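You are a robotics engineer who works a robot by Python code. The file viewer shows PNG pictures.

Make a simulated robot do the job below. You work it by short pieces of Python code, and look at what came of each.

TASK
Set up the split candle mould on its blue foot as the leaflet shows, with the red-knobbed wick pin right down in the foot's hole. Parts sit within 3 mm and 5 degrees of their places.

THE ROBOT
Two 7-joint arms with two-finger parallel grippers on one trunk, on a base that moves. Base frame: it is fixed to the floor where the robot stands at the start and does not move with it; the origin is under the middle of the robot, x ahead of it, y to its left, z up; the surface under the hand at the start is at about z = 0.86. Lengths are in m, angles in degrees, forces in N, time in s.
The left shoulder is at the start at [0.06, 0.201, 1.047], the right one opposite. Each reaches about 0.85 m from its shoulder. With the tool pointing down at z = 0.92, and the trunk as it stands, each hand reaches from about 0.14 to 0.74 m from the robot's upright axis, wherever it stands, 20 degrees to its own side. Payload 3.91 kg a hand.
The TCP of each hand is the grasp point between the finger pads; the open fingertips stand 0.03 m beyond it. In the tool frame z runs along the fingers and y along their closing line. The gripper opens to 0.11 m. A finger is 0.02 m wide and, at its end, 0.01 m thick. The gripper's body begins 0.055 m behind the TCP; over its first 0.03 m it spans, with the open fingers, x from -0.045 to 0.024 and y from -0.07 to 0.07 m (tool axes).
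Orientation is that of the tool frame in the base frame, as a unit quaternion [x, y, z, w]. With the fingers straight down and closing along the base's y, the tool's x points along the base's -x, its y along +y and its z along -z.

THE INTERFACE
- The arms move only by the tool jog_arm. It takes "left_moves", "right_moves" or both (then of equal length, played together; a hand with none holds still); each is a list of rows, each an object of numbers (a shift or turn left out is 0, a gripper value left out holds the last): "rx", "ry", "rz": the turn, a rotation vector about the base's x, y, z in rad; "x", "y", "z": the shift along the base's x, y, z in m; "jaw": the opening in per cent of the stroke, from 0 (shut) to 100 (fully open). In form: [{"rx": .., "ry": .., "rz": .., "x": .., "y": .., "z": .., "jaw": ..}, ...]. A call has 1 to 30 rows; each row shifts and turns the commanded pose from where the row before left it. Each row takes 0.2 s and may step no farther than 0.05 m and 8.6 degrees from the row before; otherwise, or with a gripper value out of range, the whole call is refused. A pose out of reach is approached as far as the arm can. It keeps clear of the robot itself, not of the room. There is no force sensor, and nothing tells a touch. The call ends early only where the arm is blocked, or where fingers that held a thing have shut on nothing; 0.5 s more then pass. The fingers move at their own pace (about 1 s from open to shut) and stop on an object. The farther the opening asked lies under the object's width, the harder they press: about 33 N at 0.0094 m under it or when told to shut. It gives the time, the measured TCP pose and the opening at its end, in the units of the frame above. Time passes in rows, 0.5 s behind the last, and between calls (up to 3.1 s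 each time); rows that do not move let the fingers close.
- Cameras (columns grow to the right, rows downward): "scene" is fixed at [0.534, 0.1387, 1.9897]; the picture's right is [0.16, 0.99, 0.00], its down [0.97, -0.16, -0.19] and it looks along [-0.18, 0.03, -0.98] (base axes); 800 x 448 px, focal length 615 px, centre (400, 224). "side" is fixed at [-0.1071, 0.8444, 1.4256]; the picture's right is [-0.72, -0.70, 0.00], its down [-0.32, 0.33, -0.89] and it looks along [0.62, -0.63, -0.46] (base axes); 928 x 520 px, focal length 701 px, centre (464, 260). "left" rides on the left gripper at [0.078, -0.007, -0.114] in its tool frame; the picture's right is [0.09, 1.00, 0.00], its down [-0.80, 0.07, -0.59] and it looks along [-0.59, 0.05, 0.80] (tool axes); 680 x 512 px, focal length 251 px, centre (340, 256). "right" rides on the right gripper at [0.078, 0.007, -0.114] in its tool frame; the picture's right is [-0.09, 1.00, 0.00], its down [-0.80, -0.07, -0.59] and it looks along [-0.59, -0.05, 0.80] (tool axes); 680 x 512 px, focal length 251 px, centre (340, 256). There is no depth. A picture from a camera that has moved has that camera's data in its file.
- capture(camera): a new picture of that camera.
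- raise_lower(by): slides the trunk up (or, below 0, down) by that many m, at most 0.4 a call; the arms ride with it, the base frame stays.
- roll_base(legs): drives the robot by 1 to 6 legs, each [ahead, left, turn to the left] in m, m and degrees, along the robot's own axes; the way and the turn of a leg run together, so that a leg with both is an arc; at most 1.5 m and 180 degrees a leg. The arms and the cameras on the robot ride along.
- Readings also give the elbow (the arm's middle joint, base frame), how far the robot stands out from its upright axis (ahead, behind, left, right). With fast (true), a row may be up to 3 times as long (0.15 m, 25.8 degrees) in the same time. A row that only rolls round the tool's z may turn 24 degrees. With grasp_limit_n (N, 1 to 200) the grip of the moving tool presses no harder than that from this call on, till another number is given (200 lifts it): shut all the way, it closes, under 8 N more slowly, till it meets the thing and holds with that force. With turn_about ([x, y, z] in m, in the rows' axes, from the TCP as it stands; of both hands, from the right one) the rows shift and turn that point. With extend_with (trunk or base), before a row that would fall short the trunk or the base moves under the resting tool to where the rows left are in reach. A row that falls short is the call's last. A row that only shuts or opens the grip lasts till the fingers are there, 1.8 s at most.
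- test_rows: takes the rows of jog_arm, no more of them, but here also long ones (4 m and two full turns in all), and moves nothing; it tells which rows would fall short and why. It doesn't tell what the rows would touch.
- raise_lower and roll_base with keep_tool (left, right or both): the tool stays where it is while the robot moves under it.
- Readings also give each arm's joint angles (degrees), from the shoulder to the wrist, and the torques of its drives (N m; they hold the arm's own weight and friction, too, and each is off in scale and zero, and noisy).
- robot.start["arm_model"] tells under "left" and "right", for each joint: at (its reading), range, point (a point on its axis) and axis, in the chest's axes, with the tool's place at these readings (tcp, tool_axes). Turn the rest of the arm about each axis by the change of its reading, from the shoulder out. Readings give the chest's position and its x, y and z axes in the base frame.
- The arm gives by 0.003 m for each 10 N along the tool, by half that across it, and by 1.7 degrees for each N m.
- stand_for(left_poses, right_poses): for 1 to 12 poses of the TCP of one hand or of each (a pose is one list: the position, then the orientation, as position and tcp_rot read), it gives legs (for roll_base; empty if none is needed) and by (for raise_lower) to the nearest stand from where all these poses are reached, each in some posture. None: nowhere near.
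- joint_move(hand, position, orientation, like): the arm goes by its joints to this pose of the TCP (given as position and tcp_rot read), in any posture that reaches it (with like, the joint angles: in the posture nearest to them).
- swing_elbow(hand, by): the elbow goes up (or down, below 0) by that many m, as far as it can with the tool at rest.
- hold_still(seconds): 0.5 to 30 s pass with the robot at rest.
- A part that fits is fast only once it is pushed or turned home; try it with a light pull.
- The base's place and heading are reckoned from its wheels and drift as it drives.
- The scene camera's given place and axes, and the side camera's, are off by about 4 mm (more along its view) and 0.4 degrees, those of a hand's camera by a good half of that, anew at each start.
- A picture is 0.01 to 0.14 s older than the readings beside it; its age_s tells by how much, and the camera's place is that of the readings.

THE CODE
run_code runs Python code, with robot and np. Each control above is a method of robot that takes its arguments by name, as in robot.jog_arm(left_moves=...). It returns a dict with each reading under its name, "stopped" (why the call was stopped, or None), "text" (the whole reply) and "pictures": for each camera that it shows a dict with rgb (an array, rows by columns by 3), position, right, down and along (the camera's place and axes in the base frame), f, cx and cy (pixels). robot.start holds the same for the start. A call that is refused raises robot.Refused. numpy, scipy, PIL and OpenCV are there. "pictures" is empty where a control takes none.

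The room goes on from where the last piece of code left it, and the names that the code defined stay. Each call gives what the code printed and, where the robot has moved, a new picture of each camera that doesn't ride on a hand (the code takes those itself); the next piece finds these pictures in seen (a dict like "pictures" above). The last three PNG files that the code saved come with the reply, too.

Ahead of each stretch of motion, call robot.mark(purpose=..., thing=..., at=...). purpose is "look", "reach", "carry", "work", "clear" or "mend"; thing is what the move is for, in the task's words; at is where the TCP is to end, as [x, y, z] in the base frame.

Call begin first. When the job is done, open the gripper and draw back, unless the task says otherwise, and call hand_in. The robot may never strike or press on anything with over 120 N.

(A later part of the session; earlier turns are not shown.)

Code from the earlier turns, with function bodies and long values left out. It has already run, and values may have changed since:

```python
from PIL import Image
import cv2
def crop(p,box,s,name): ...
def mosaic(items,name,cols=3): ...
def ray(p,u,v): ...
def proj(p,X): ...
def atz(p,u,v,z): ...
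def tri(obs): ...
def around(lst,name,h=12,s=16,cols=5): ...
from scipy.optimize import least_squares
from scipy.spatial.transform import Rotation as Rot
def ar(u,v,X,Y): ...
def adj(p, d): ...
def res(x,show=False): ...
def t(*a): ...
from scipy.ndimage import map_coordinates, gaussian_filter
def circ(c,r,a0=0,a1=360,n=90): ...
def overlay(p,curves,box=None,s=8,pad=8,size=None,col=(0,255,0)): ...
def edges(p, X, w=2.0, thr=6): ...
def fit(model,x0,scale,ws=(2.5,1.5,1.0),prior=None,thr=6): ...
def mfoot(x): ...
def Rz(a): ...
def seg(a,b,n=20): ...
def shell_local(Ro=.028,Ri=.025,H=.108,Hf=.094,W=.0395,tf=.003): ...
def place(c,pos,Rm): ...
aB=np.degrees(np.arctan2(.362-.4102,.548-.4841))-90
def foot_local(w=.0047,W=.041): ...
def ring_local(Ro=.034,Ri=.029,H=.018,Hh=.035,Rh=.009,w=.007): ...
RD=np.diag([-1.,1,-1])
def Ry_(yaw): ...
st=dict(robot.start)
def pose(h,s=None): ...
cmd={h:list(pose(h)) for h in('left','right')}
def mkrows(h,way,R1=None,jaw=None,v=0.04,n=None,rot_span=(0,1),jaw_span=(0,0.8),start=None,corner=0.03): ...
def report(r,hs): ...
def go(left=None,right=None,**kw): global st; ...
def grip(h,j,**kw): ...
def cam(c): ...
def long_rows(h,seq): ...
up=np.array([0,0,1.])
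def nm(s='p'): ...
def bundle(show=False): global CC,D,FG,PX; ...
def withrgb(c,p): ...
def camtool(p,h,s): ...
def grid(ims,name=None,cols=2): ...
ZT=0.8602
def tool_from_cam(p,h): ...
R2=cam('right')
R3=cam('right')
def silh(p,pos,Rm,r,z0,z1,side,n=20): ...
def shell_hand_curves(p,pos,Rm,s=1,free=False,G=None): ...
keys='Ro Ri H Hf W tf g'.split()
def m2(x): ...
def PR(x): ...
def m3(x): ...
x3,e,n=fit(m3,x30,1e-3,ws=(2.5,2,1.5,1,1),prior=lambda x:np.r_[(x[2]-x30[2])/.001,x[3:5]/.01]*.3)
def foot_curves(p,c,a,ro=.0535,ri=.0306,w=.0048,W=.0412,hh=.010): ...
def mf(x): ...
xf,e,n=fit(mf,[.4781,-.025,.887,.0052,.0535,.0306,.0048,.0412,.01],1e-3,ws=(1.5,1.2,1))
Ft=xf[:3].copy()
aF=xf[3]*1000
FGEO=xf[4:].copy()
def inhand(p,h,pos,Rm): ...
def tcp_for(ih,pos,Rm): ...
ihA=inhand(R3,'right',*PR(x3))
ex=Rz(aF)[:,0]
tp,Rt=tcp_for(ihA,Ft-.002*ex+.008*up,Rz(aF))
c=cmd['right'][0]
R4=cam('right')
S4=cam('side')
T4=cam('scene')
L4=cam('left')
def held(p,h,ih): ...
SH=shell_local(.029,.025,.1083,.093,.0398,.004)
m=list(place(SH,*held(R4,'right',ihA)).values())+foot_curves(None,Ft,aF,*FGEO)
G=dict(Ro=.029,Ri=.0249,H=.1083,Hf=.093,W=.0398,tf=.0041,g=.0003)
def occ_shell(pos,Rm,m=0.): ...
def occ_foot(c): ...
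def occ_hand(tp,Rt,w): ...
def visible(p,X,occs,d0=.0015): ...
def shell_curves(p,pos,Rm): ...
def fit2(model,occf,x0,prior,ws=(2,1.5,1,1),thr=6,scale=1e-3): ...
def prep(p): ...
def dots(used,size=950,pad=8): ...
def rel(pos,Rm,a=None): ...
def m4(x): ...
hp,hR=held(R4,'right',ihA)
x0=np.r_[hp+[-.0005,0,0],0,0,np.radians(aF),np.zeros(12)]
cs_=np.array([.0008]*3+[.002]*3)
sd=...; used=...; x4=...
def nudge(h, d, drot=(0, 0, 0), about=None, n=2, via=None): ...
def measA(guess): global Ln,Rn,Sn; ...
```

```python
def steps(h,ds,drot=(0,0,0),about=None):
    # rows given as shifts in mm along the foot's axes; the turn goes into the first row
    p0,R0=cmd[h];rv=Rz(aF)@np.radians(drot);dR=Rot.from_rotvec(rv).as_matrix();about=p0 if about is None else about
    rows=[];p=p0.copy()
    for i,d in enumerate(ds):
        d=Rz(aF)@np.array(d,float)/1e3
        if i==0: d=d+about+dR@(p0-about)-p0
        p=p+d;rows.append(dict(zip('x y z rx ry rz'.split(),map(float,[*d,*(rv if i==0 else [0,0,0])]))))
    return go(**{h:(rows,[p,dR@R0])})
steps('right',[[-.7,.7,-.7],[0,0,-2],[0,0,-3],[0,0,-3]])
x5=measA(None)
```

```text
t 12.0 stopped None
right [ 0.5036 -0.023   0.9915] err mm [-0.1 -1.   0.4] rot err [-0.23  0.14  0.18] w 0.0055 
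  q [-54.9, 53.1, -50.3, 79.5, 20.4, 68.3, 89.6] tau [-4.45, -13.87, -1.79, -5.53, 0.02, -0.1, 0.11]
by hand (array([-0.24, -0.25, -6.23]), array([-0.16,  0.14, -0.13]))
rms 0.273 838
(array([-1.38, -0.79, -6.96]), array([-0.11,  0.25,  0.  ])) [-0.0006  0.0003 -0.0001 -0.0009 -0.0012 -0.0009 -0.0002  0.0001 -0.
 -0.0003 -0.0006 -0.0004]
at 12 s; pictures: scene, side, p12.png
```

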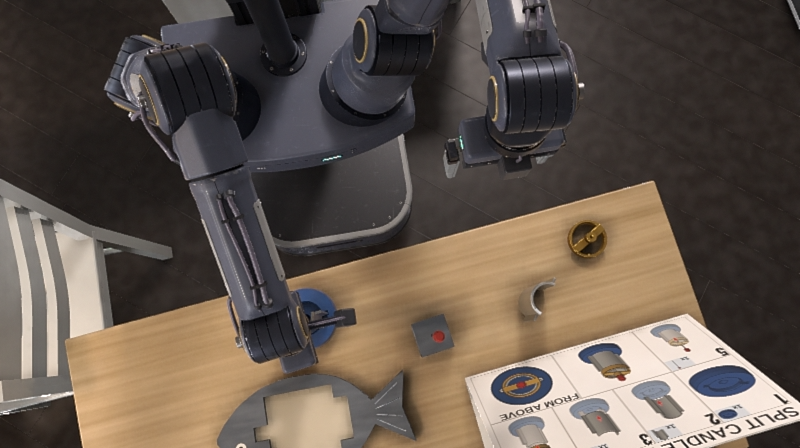

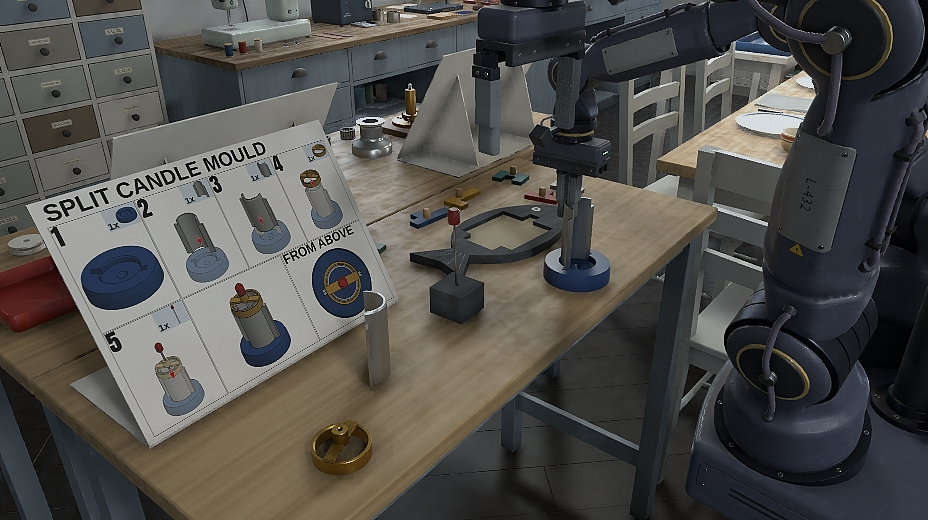

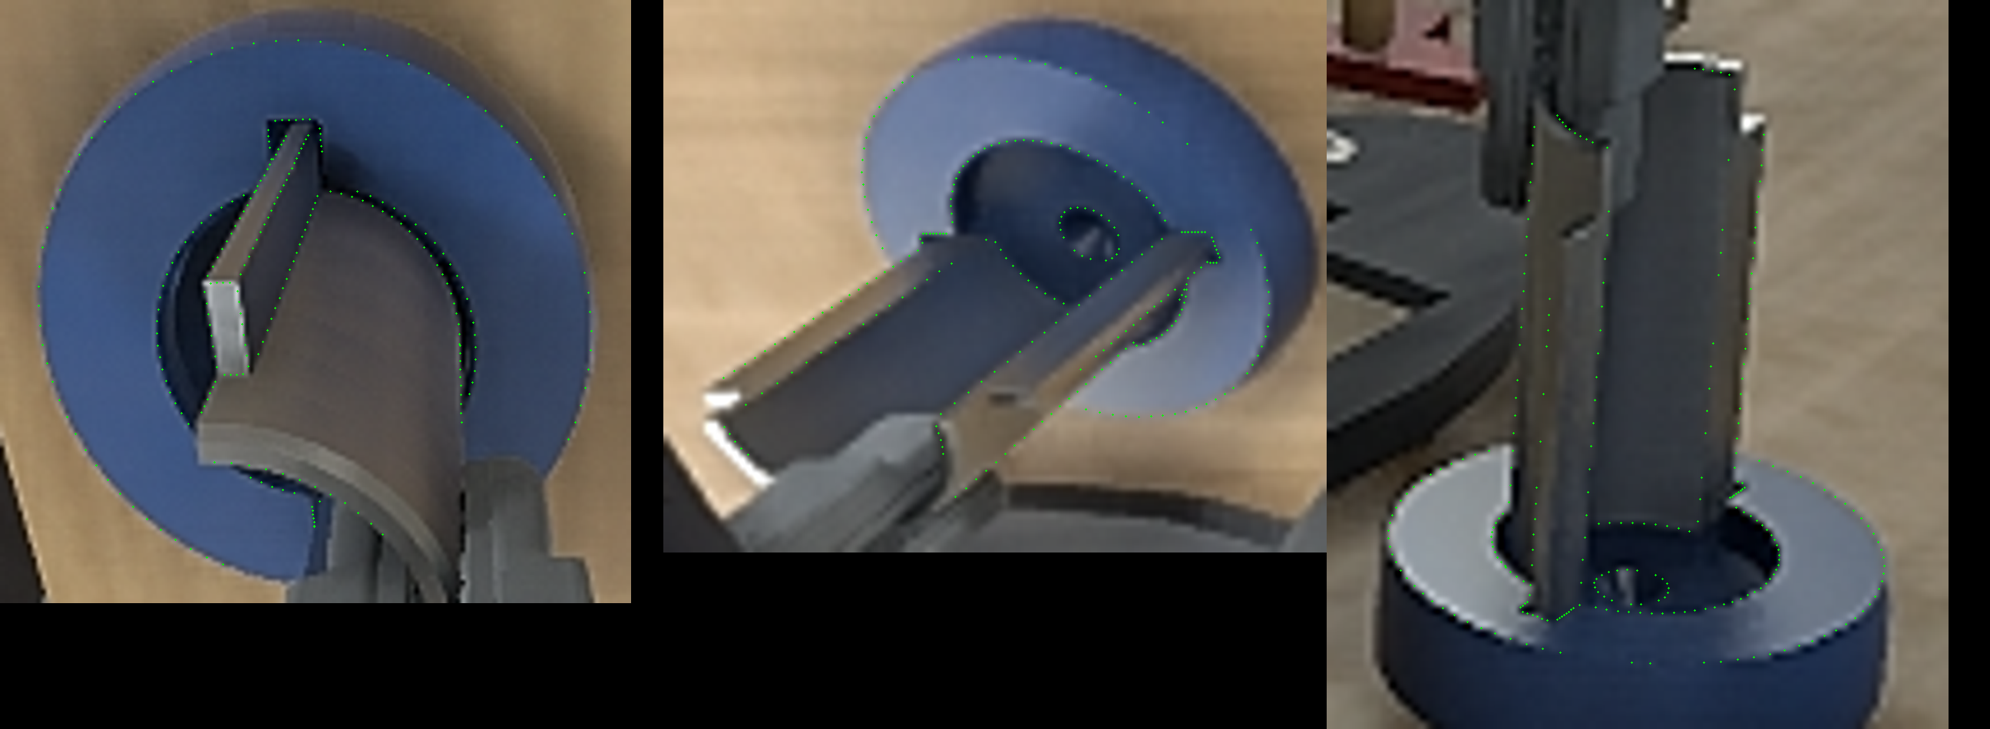

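```python
steps('right',[[1.7,.7,-1],[0,0,-1.5],[0,0,-1.2]])
x5=measA(None)
```

```text
t 12.8 stopped None
right [ 0.5037 -0.021   0.9891] err mm [-1.7  0.1  1.7] rot err [-0.07  0.15  0.11] w 0.0055 
  q [-55.2, 54.0, -51.2, 79.4, 21.5, 68.3, 88.9] tau [-3.46, -11.47, -1.06, -4.54, 0.15, 0.0, -0.02]
by hand (array([ 0.19, -0.03, -8.96]), array([-0.16,  0.09, -0.2 ]))
rms 0.266 821
(array([-0.19, -0.03, -9.65]), array([0.  , 0.19, 0.  ])) [-0.0001  0.0001 -0.0003 -0.0001 -0.0004 -0.0008 -0.0002  0.      0.0001
 -0.0002 -0.0005 -0.0007]
at 13 s; pictures: scene, side, p13.png
```

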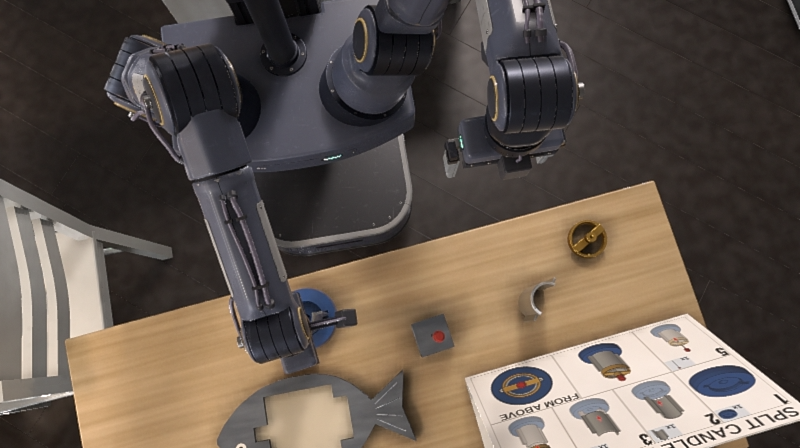

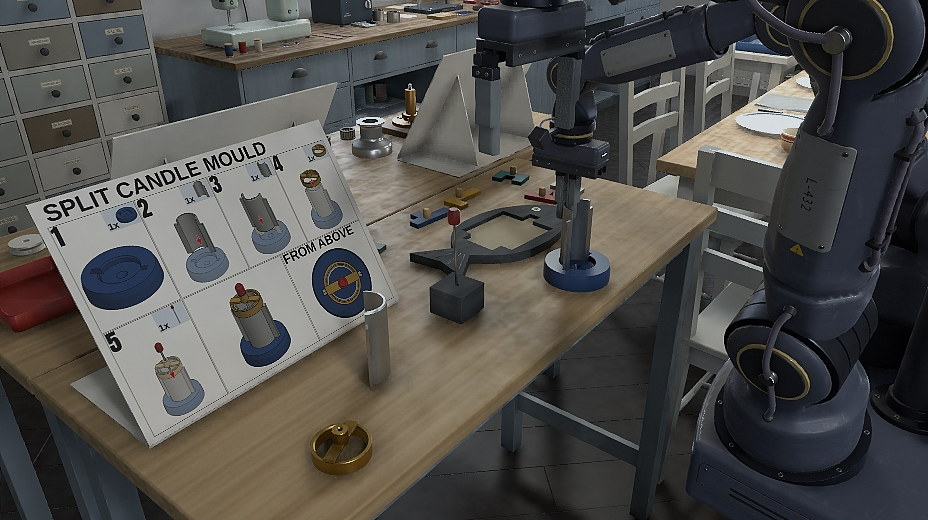

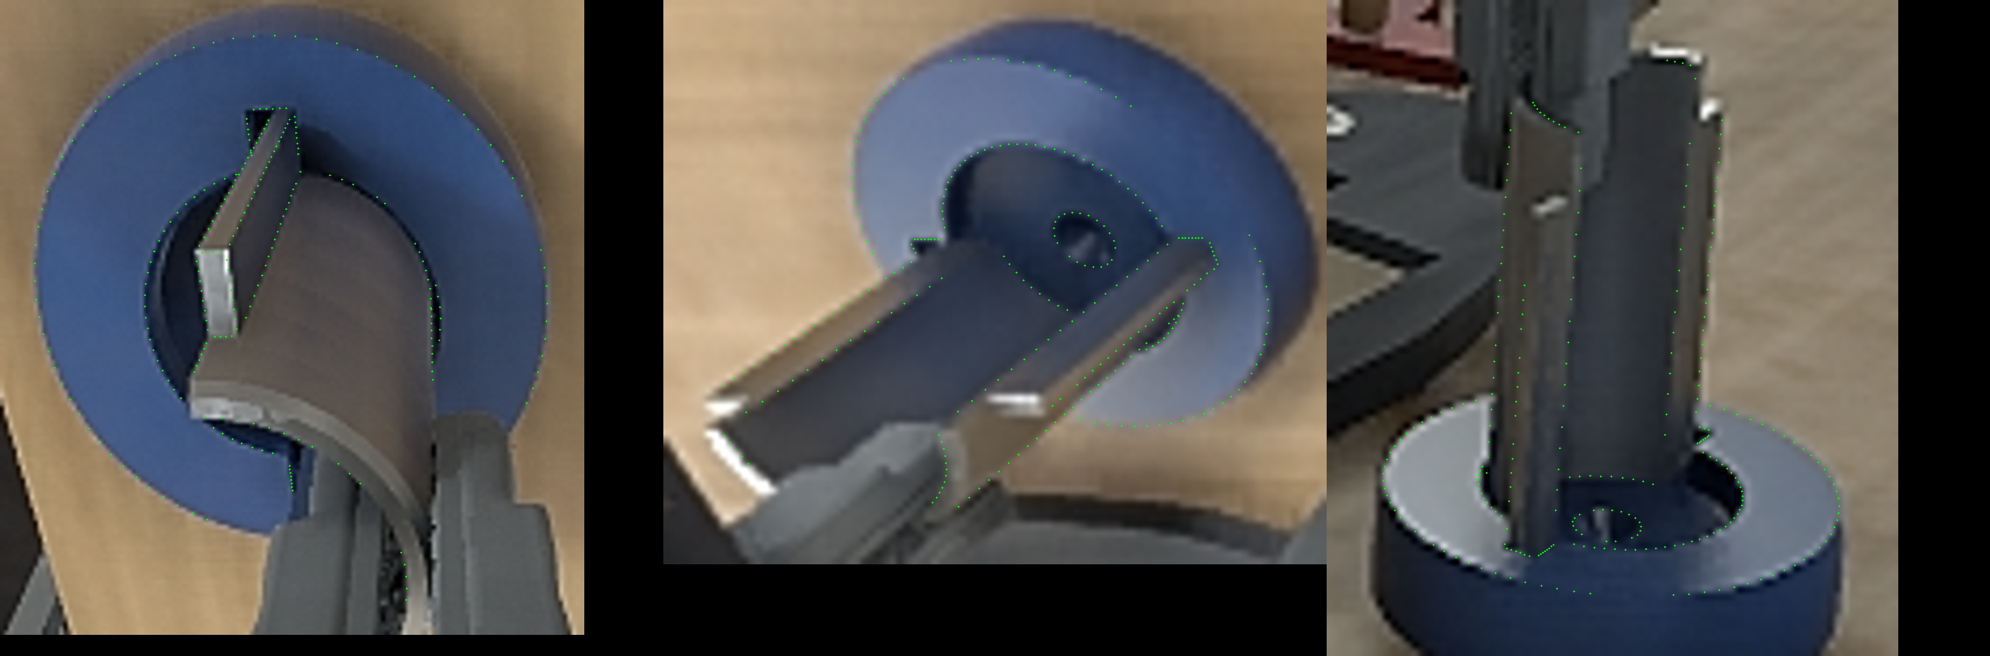

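```python
park=np.array([.44,-.215,1.075])
robot.mark(purpose='clear',thing='first mould half',at=park.tolist())
grip('right',20)
c=cmd['right'][0]
go(right=mkrows('right',[c+.075*up,park],Ry_(-5),rot_span=(.2,1),corner=.025))
Rn,Sn,Ln,Tn=[prep(cam(c)) for c in('right','side','left','scene')]
def mm(x): return [(p,c) for p in [adj(Rn,x[6:12]),adj(Ln,x[12:18]),Sn,Tn] for c in foot_curves(p,Ft,aF,*FGEO)+shell_curves(p,*PR(x))]
xA,sd,used=fit2(mm,lambda x:[occ_shell(*PR(x),-.0002),occ_foot(Ft)],np.r_[x5[:6],np.zeros(12)],lambda x:.6*x[6:]/np.tile(cs_,2))
print(rel(*PR(xA)),xA[6:]);grid(dots(used),cols=2);crop(Rn,(0,0,680,512),2,nm())
```

```text
t 13.6 stopped None
right [ 0.5027 -0.0212  0.9872] err mm [-2.7 -0.1 -0.2] rot err [-0.23  0.14  0.11] w 0.0223 
  q [-55.2, 54.1, -51.1, 79.5, 21.6, 68.1, 88.9] tau [-4.78, -14.26, -1.86, -5.15, -0.03, -0.03, 0.07]
t 17.6 stopped None
right [ 0.44   -0.2153  1.0756] err mm [ 0.  -0.3  0.6] rot err [ 0.12  0.22 -0.27] w 0.0223 
  q [-45.0, 20.0, -45.3, 93.5, -6.2, 73.0, 8.5] tau [-3.7, -5.3, 0.73, -5.92, -0.06, 0.05, 0.11]
rms 0.275 1203
(array([-0.39,  0.02, -8.42]), array([-0.05, -0.09, -0.1 ])) [-0.0003 -0.0011 -0.0002  0.0002  0.0007 -0.0013 -0.0001  0.0002 -0.0002
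 -0.0005 -0.0007 -0.    ]
at 18 s; pictures: scene, side, p14.png, p15.png
```

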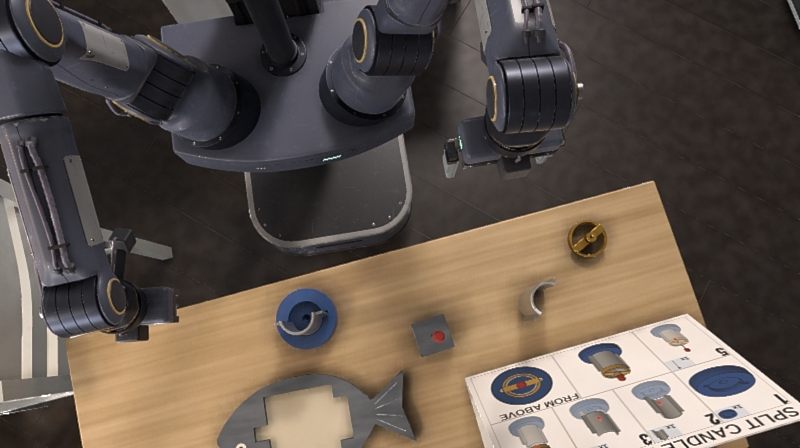

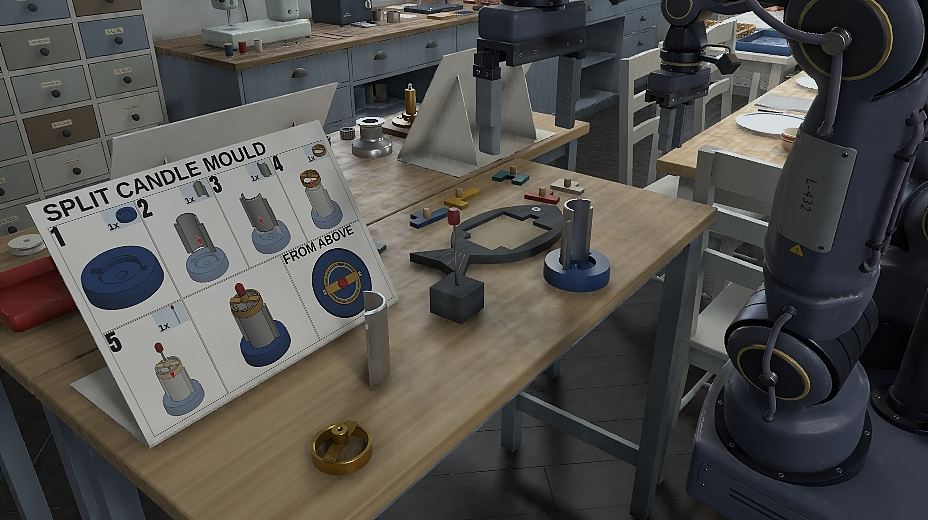

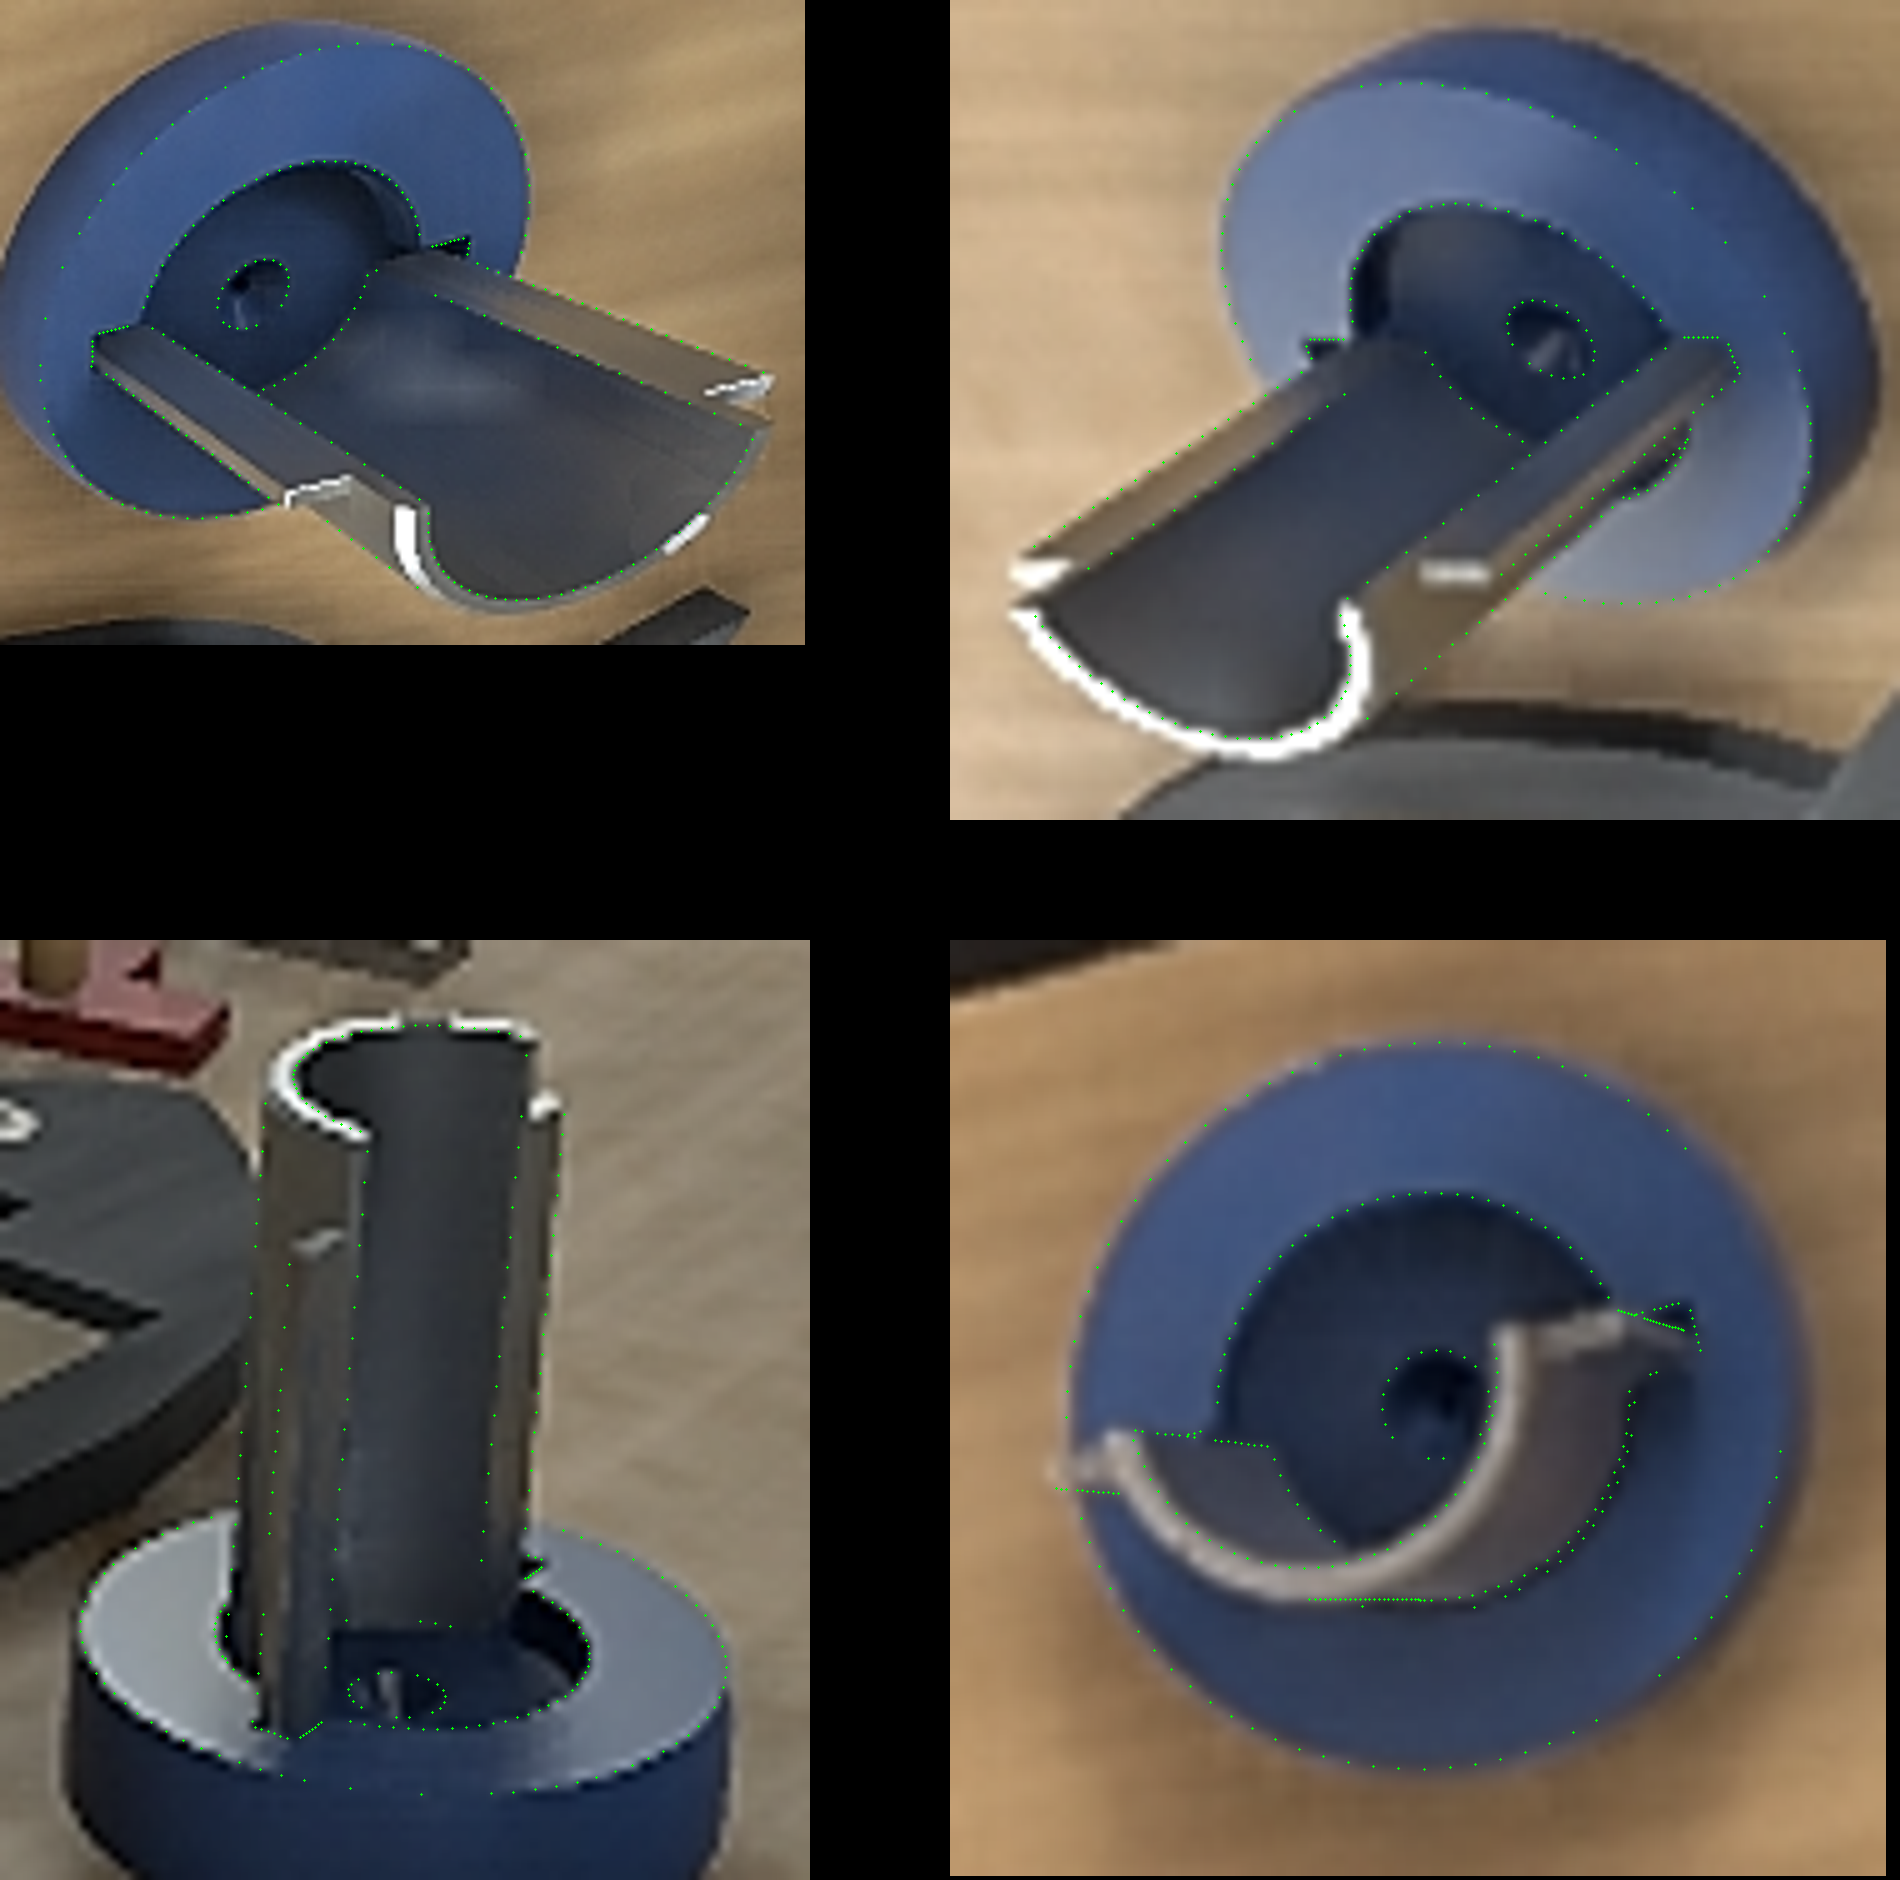

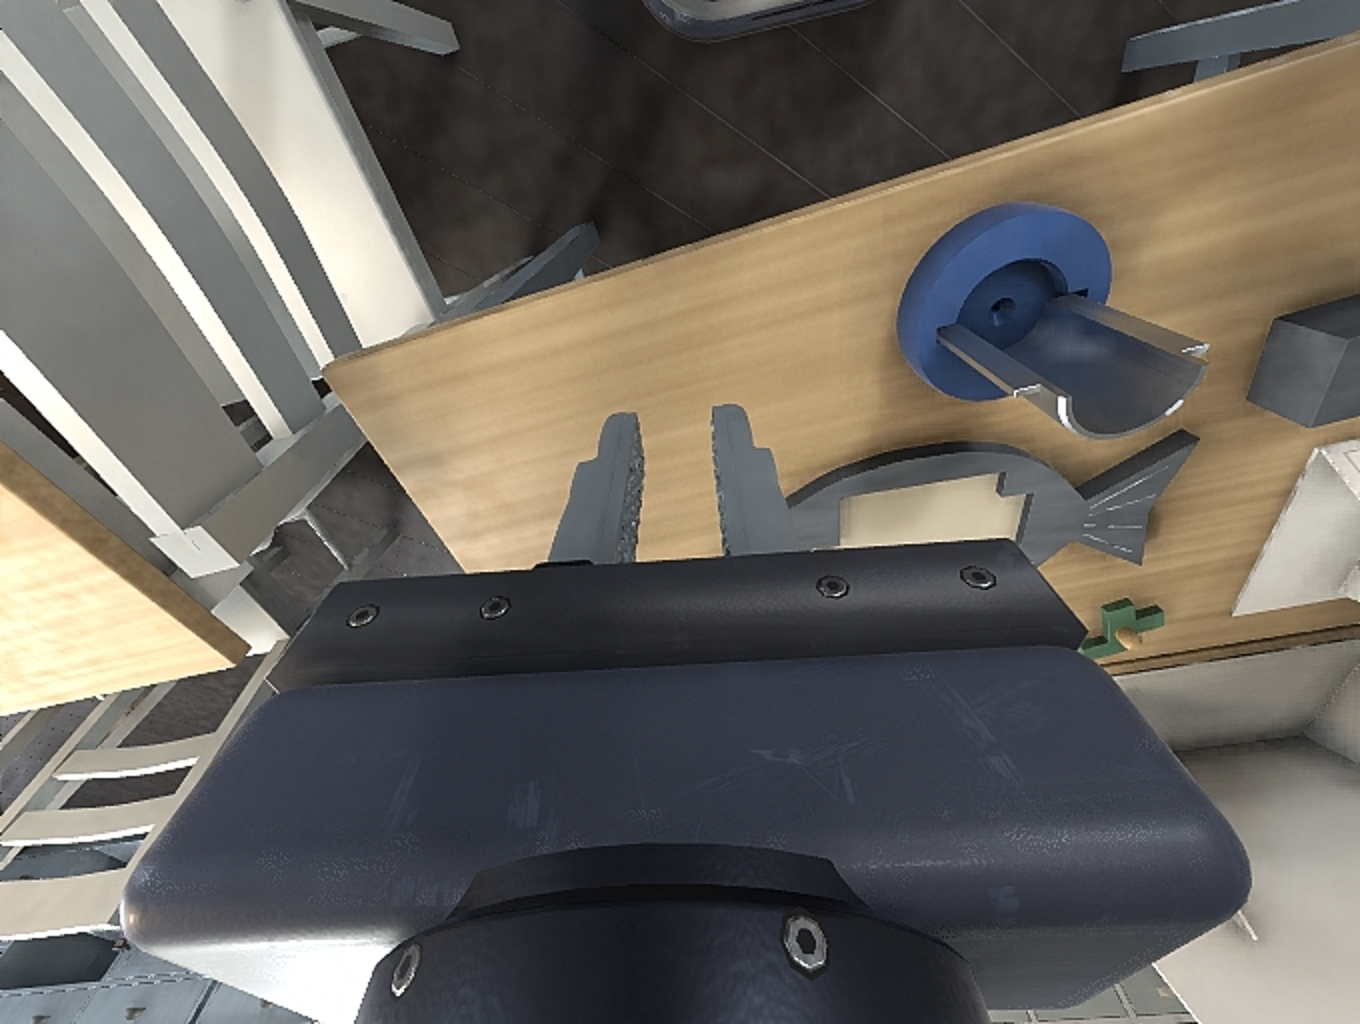

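```python
Rp=adj(Rn,xA[6:12]);dRp=xA[6:12].copy();Lp=adj(Ln,xA[12:18]);RpA=Rp
gk=np.array([G[k] for k in keys])
def mm(x):
    G.update(dict(zip(keys,x[6:13])))
    o=[(p,c) for p in [Rp,Lp,Sn,Tn] for c in shell_curves(p,np.r_[x[:2],Ft[2]-.01],Rz(np.degrees(x[2])))]
    o+=[(p,c) for p in [Lp,Sn,Tn,prep(CC['R'])] for c in shell_curves(p,np.r_[x[3:5],ZT],Rz(np.degrees(x[5])))]
    o+=[(R2,c) for c in shell_hand_curves(R2,x[13:16],Rz(np.degrees(x[16])),1,True,G)]
    return o
xb,sd,used=fit2(mm,lambda x:[occ_shell(np.r_[x[:2],Ft[2]-.01],Rz(np.degrees(x[2])),-.0002),occ_shell(np.r_[x[3:5],ZT],Rz(np.degrees(x[5])),-.0002),occ_foot(Ft)],np.r_[xA[:2],xA[5],.5163,.3852,np.radians(aB),gk,.5495,-.2536,ZT-.0008,np.radians(71.07)],lambda x:.6*(x[6:13]-gk)/.001)
print(xb*1000,np.degrees(xb[[2,5]]),G)
B0=np.r_[xb[3:5],ZT];aB=np.degrees(xb[5]);PA=(np.r_[xb[:2],Ft[2]-.01],Rz(np.degrees(xb[2])));print(rel(*PA))
gB=B0+Rz(aB)[:,0]*.0259+[0,0,.110];pB=Ft-ex*.0259+.1*up
print(robot.test_rows(left_moves=long_rows('left',[(gB+.05*up,aB+90),(gB,aB+90),(gB+.06*up,aB+90),([.41,.19,1.03],-60),(pB+.02*up-.02*ex,aF-90),(pB,aF-90),(pB+.2*up+[.03,0,0],aF-90)]))['text'])
robot.mark(purpose='reach',thing='second mould half',at=gB.tolist())
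cmd['left']=[np.array([.3343,.2956,1.2305]),RD.copy()]
go(left=mkrows('left',[gB+.085*up,gB+.045*up],Ry_(aB+90),jaw=24))
L5,S5,T5=[prep(cam(c)) for c in('left','side','scene')]
SH=shell_local(*[G[k] for k in keys[:6]])
m=list(place(SH,B0,Rz(aB)).values())
grid([overlay(L5,m,size=900,pad=40),overlay(S5,m,size=900,pad=40)]);crop(L5,(0,0,680,512),2,nm())
```

```text
rms 0.306 1261
[  477.7432   -24.8218    95.2011   516.5751   385.6842 -2230.1316
    28.9645    24.9029   109.7222    93.2152    39.6407     4.3634
     0.4013   550.1617  -253.9521   856.774   1259.1994] [   5.4546 -127.7771] {'Ro': np.float64(0.028964469718484345), 'Ri': np.float64(0.024902871576406947), 'H': np.float64(0.1097221640679315), 'Hf': np.float64(0.09321518884601204), 'W': np.float64(0.039640738292468836), 'tf': np.float64(0.004363387325789901), 'g': np.float64(0.00040127388200692806)}
(array([ -0.53,   0.13, -10.  ]), array([ 0.  ,  0.  , -0.09]))
every row is in reach
t 20.5 stopped None
left [0.4997 0.3661 1.0167] err mm [-1.   0.9  1.5] rot err [-0.11  0.04  0.07] w 0.0263 
  q [13.6, 25.8, 2.4, 79.4, -21.8, 71.8, -42.9] tau [-4.82, -13.87, 2.48, -4.87, 0.05, 0.08, 0.01]
at 21 s; pictures: scene, side, p16.png, p17.png
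```

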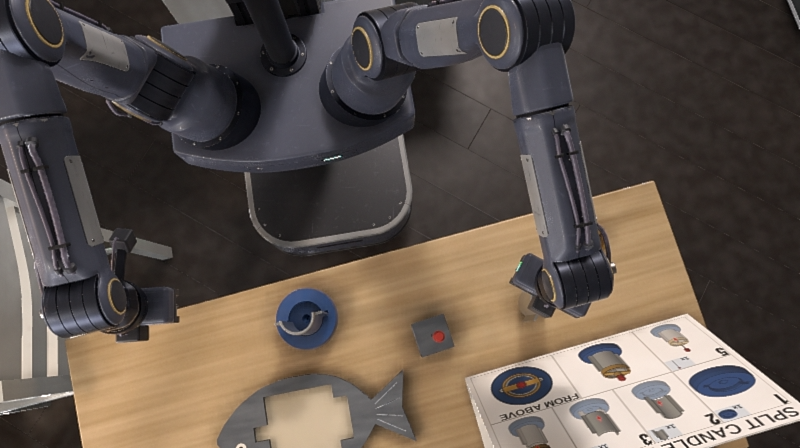

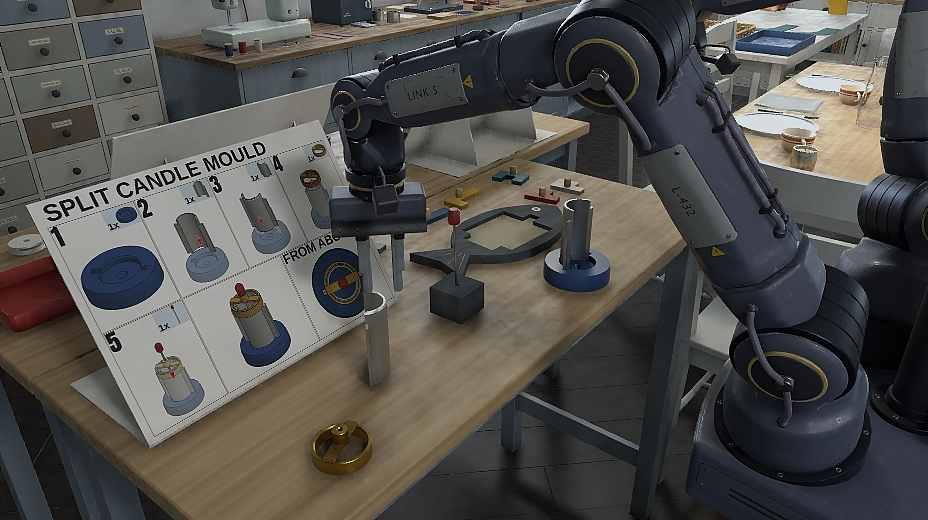

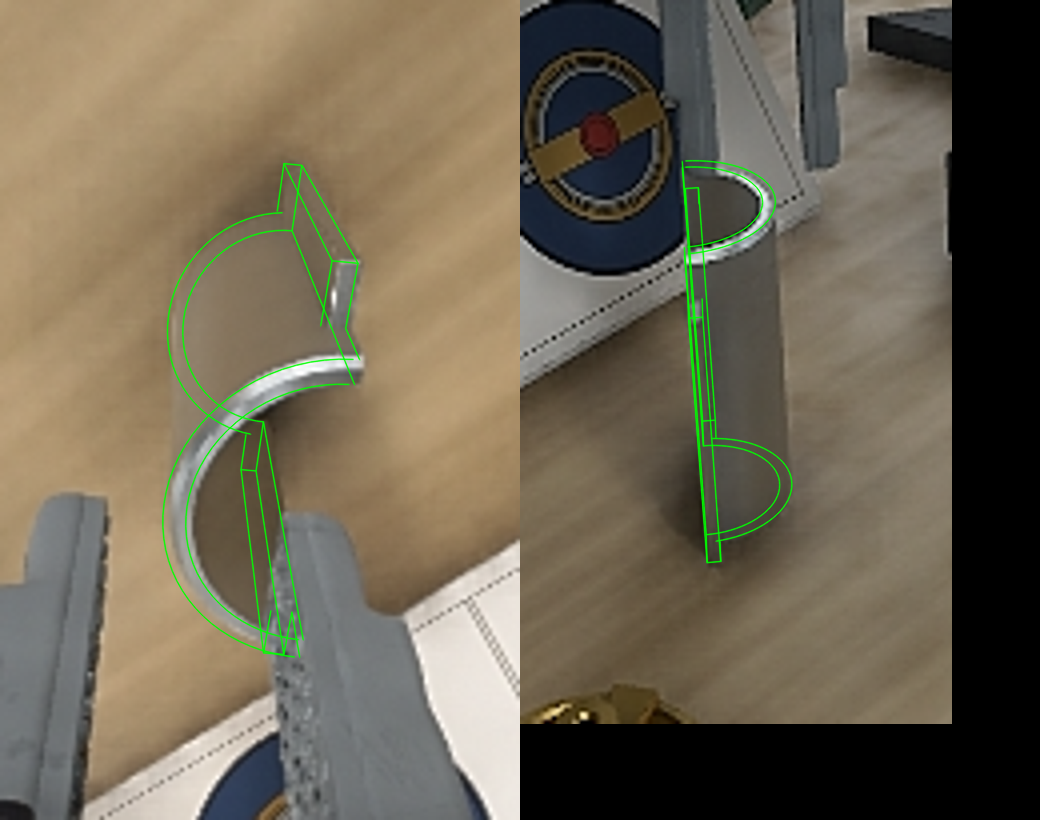

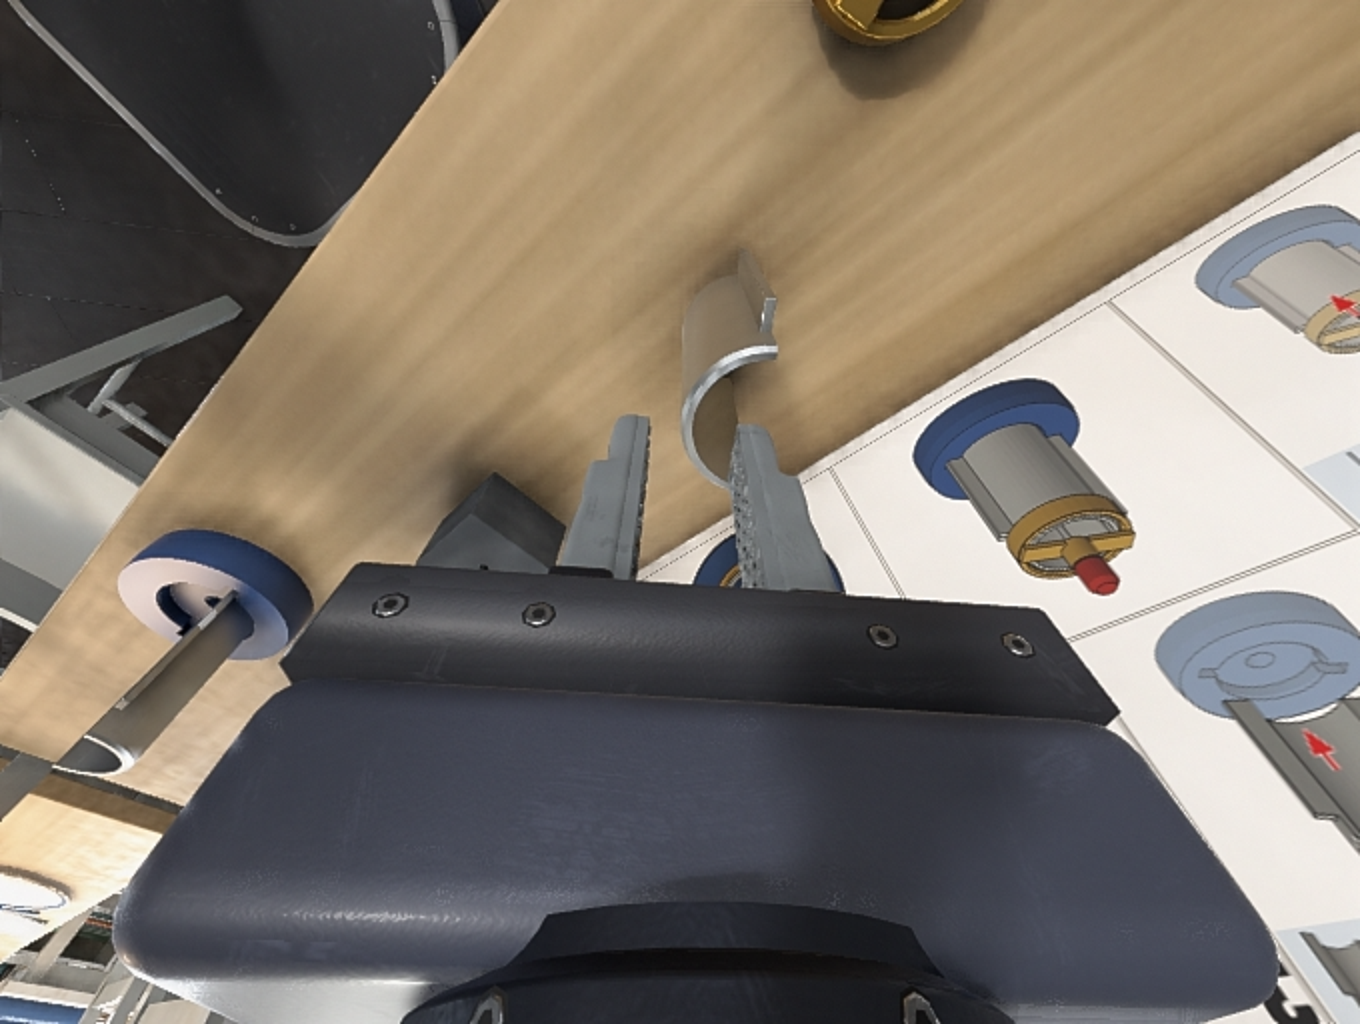

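```python
tl=tool_from_cam(L5,'left')
def mm(x): return [(L5,c) for c in shell_curves(L5,np.r_[x[:2],ZT],Rz(np.degrees(x[2])))]
x,sd,used=fit2(mm,lambda x:[occ_shell(np.r_[x[:2],ZT],Rz(np.degrees(x[2])),-.0002),occ_hand(*tl,.0263)],np.r_[B0[:2],np.radians(aB)],lambda x:[])
print(x[:2]-B0[:2],np.degrees(x[2]),tl[0]-cmd['left'][0])
gB=np.r_[x[:2],ZT]+Rz(aB)[:,0]*.0259+[0,0,.110]
cmd['left'][0]=cmd['left'][0]+.7*(tl[0]-cmd['left'][0])
go(left=mkrows('left',[gB],v=.02))
L6=prep(cam('left'));tl=tool_from_cam(L6,'left')
def mm(x): return [(L6,c) for c in shell_curves(L6,np.r_[x[:2],ZT],Rz(np.degrees(x[2])))]
x,sd,used=fit2(mm,lambda x:[occ_shell(np.r_[x[:2],ZT],Rz(np.degrees(x[2])),-.0002),occ_hand(*tl,.0263)],x,lambda x:[])
o=inhand(L6,'left',np.r_[x[:2],ZT],Rz(np.degrees(x[2])))[0];print(o,sum(len(u[1]) for u in used))
ims=dots(used,pad=25)
if np.linalg.norm(o[:2]-[0,.0259])<.002 and sum(len(u[1]) for u in used)>150:
    grip('left',0,grasp_limit_n=25)
    L7,S7=[prep(cam(c)) for c in('left','side')];tl=tool_from_cam(L7,'left')
    def mm(x): return [(L7,c) for c in shell_curves(L7,*PR(x))]
    x7,sd,used=fit2(mm,lambda x:[occ_shell(*PR(x),-.0002),occ_hand(*tl,.0055)],np.r_[x[:2],ZT,0,0,x[2]],lambda x:np.r_[(x[2]-ZT)/.001,x[3:5]/.01]*.6,ws=(3,2.5,2,1.5,1,1))
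    print(x7[:3],np.degrees(x7[3:]));ihB=inhand(L7,'left',*PR(x7));print(ihB);ims+=dots(used,pad=25)
grid(ims)
```

```text
rms 0.321 170
[0.0007 0.0012] -127.57070471328288 [ 0.0004 -0.0002  0.0019]
t 21.7 stopped None
left [0.4983 0.3667 0.9708] err mm [-3.1  0.3  0.6] rot err [-0.11  0.04  0.07] w 0.0263 
  q [15.2, 28.5, 1.6, 83.8, -22.4, 64.5, -42.3] tau [-4.81, -14.12, 2.38, -5.22, 0.01, 0.09, -0.04]
rms 0.325 168
[-0.0016  0.0287  0.1103] 168
at 22 s; pictures: scene, side, p18.png
```

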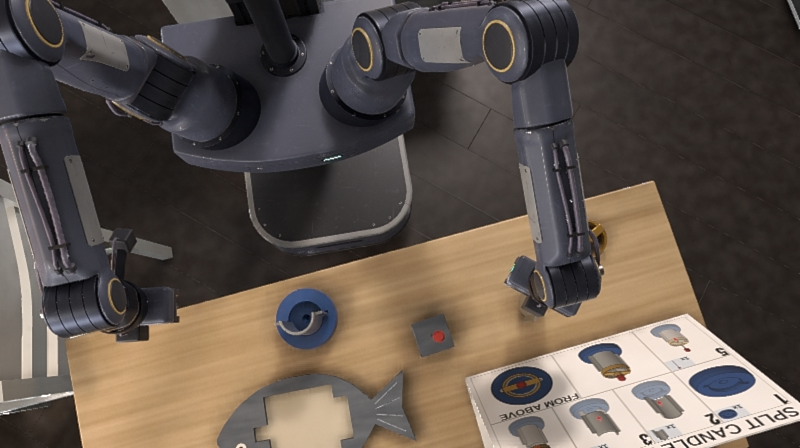

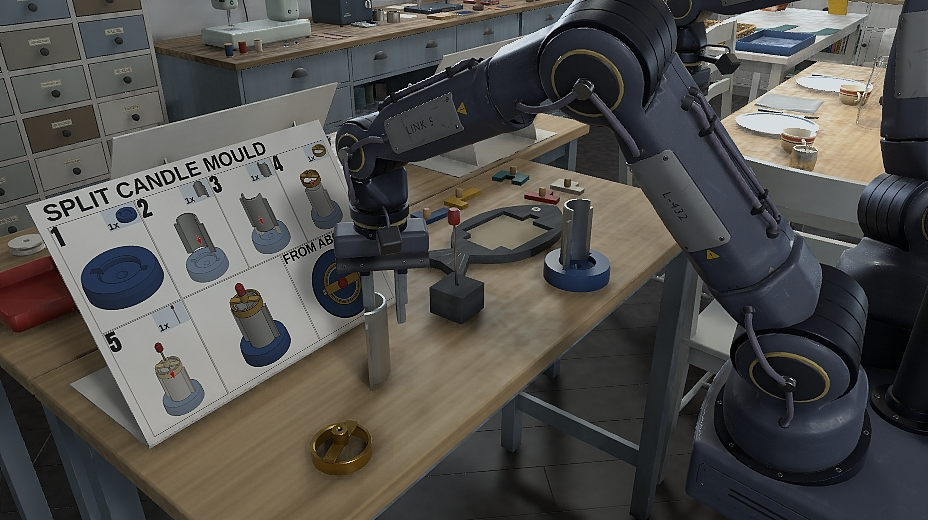

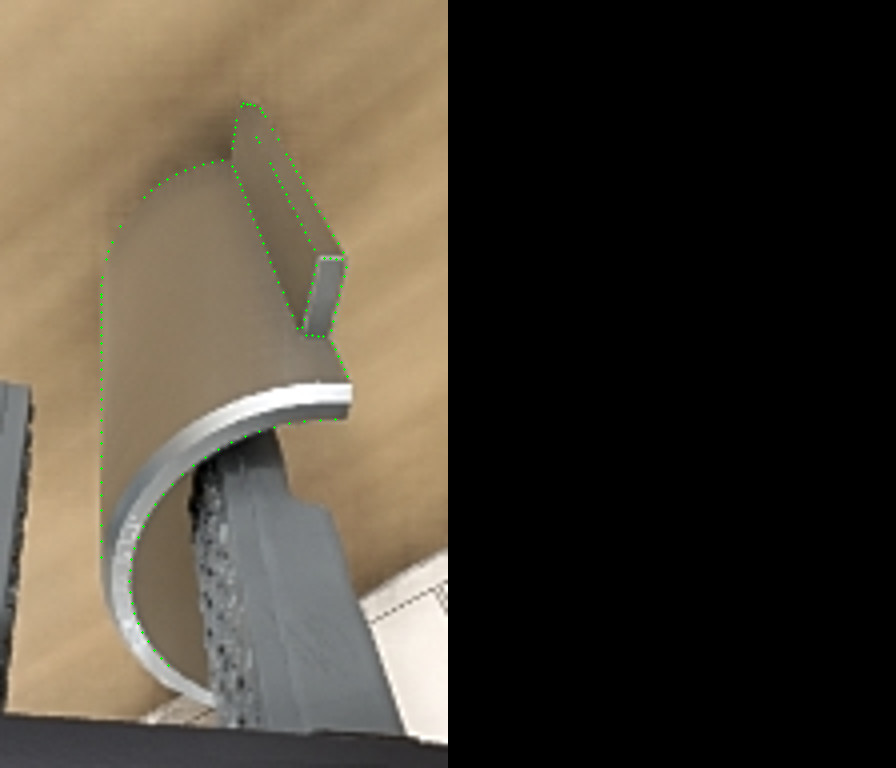

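```python
d=tl[1]@np.r_[(o[:2]-[0,.0259])*.85,0]
go(left=([dict(x=float(d[0]),y=float(d[1])),dict(jaw=0.)],[cmd['left'][0]+[d[0],d[1],0],cmd['left'][1]]),grasp_limit_n=25)
L7,S7=[prep(cam(c)) for c in('left','side')];tl=tool_from_cam(L7,'left')
def mm(x): return [(L7,c) for c in shell_curves(L7,*PR(x))]
x7,sd,used=fit2(mm,lambda x:[occ_shell(*PR(x),-.0002),occ_hand(*tl,.0055)],np.r_[x[:2],ZT,0,0,x[2]],lambda x:np.r_[(x[2]-ZT)/.001,x[3:5]/.01]*.6,ws=(3,2.5,2,1.5,1,1))
print(x7[:3],np.degrees(x7[3:]));ihB=inhand(L7,'left',*PR(x7));print(ihB,tl[0]-cmd['left'][0])
grid(dots(used,pad=25)+[overlay(S7,list(place(SH,*PR(x7)).values()),size=900)])
```

```text
t 23.2 stopped None
left [0.5016 0.3667 0.9703] err mm [-2.3 -0.7  0.1] rot err [-0.25  0.33  0.07] w 0.0054 
  q [15.3, 29.1, 1.6, 82.7, -22.2, 65.2, -42.7] tau [-4.86, -14.22, 2.52, -5.14, -0.02, 0.04, 0.0]
rms 0.301 144
[0.5167 0.3884 0.8607] [  -0.3263    0.1588 -126.2406]
(array([0.0005, 0.0274, 0.1102]), array([[-0.028 , -0.9996,  0.0024],
       [-0.9996,  0.028 , -0.0001],
       [ 0.    , -0.0024, -1.    ]])) [-0.0032 -0.0005  0.0009]
at 23 s; pictures: scene, side, p19.png
```

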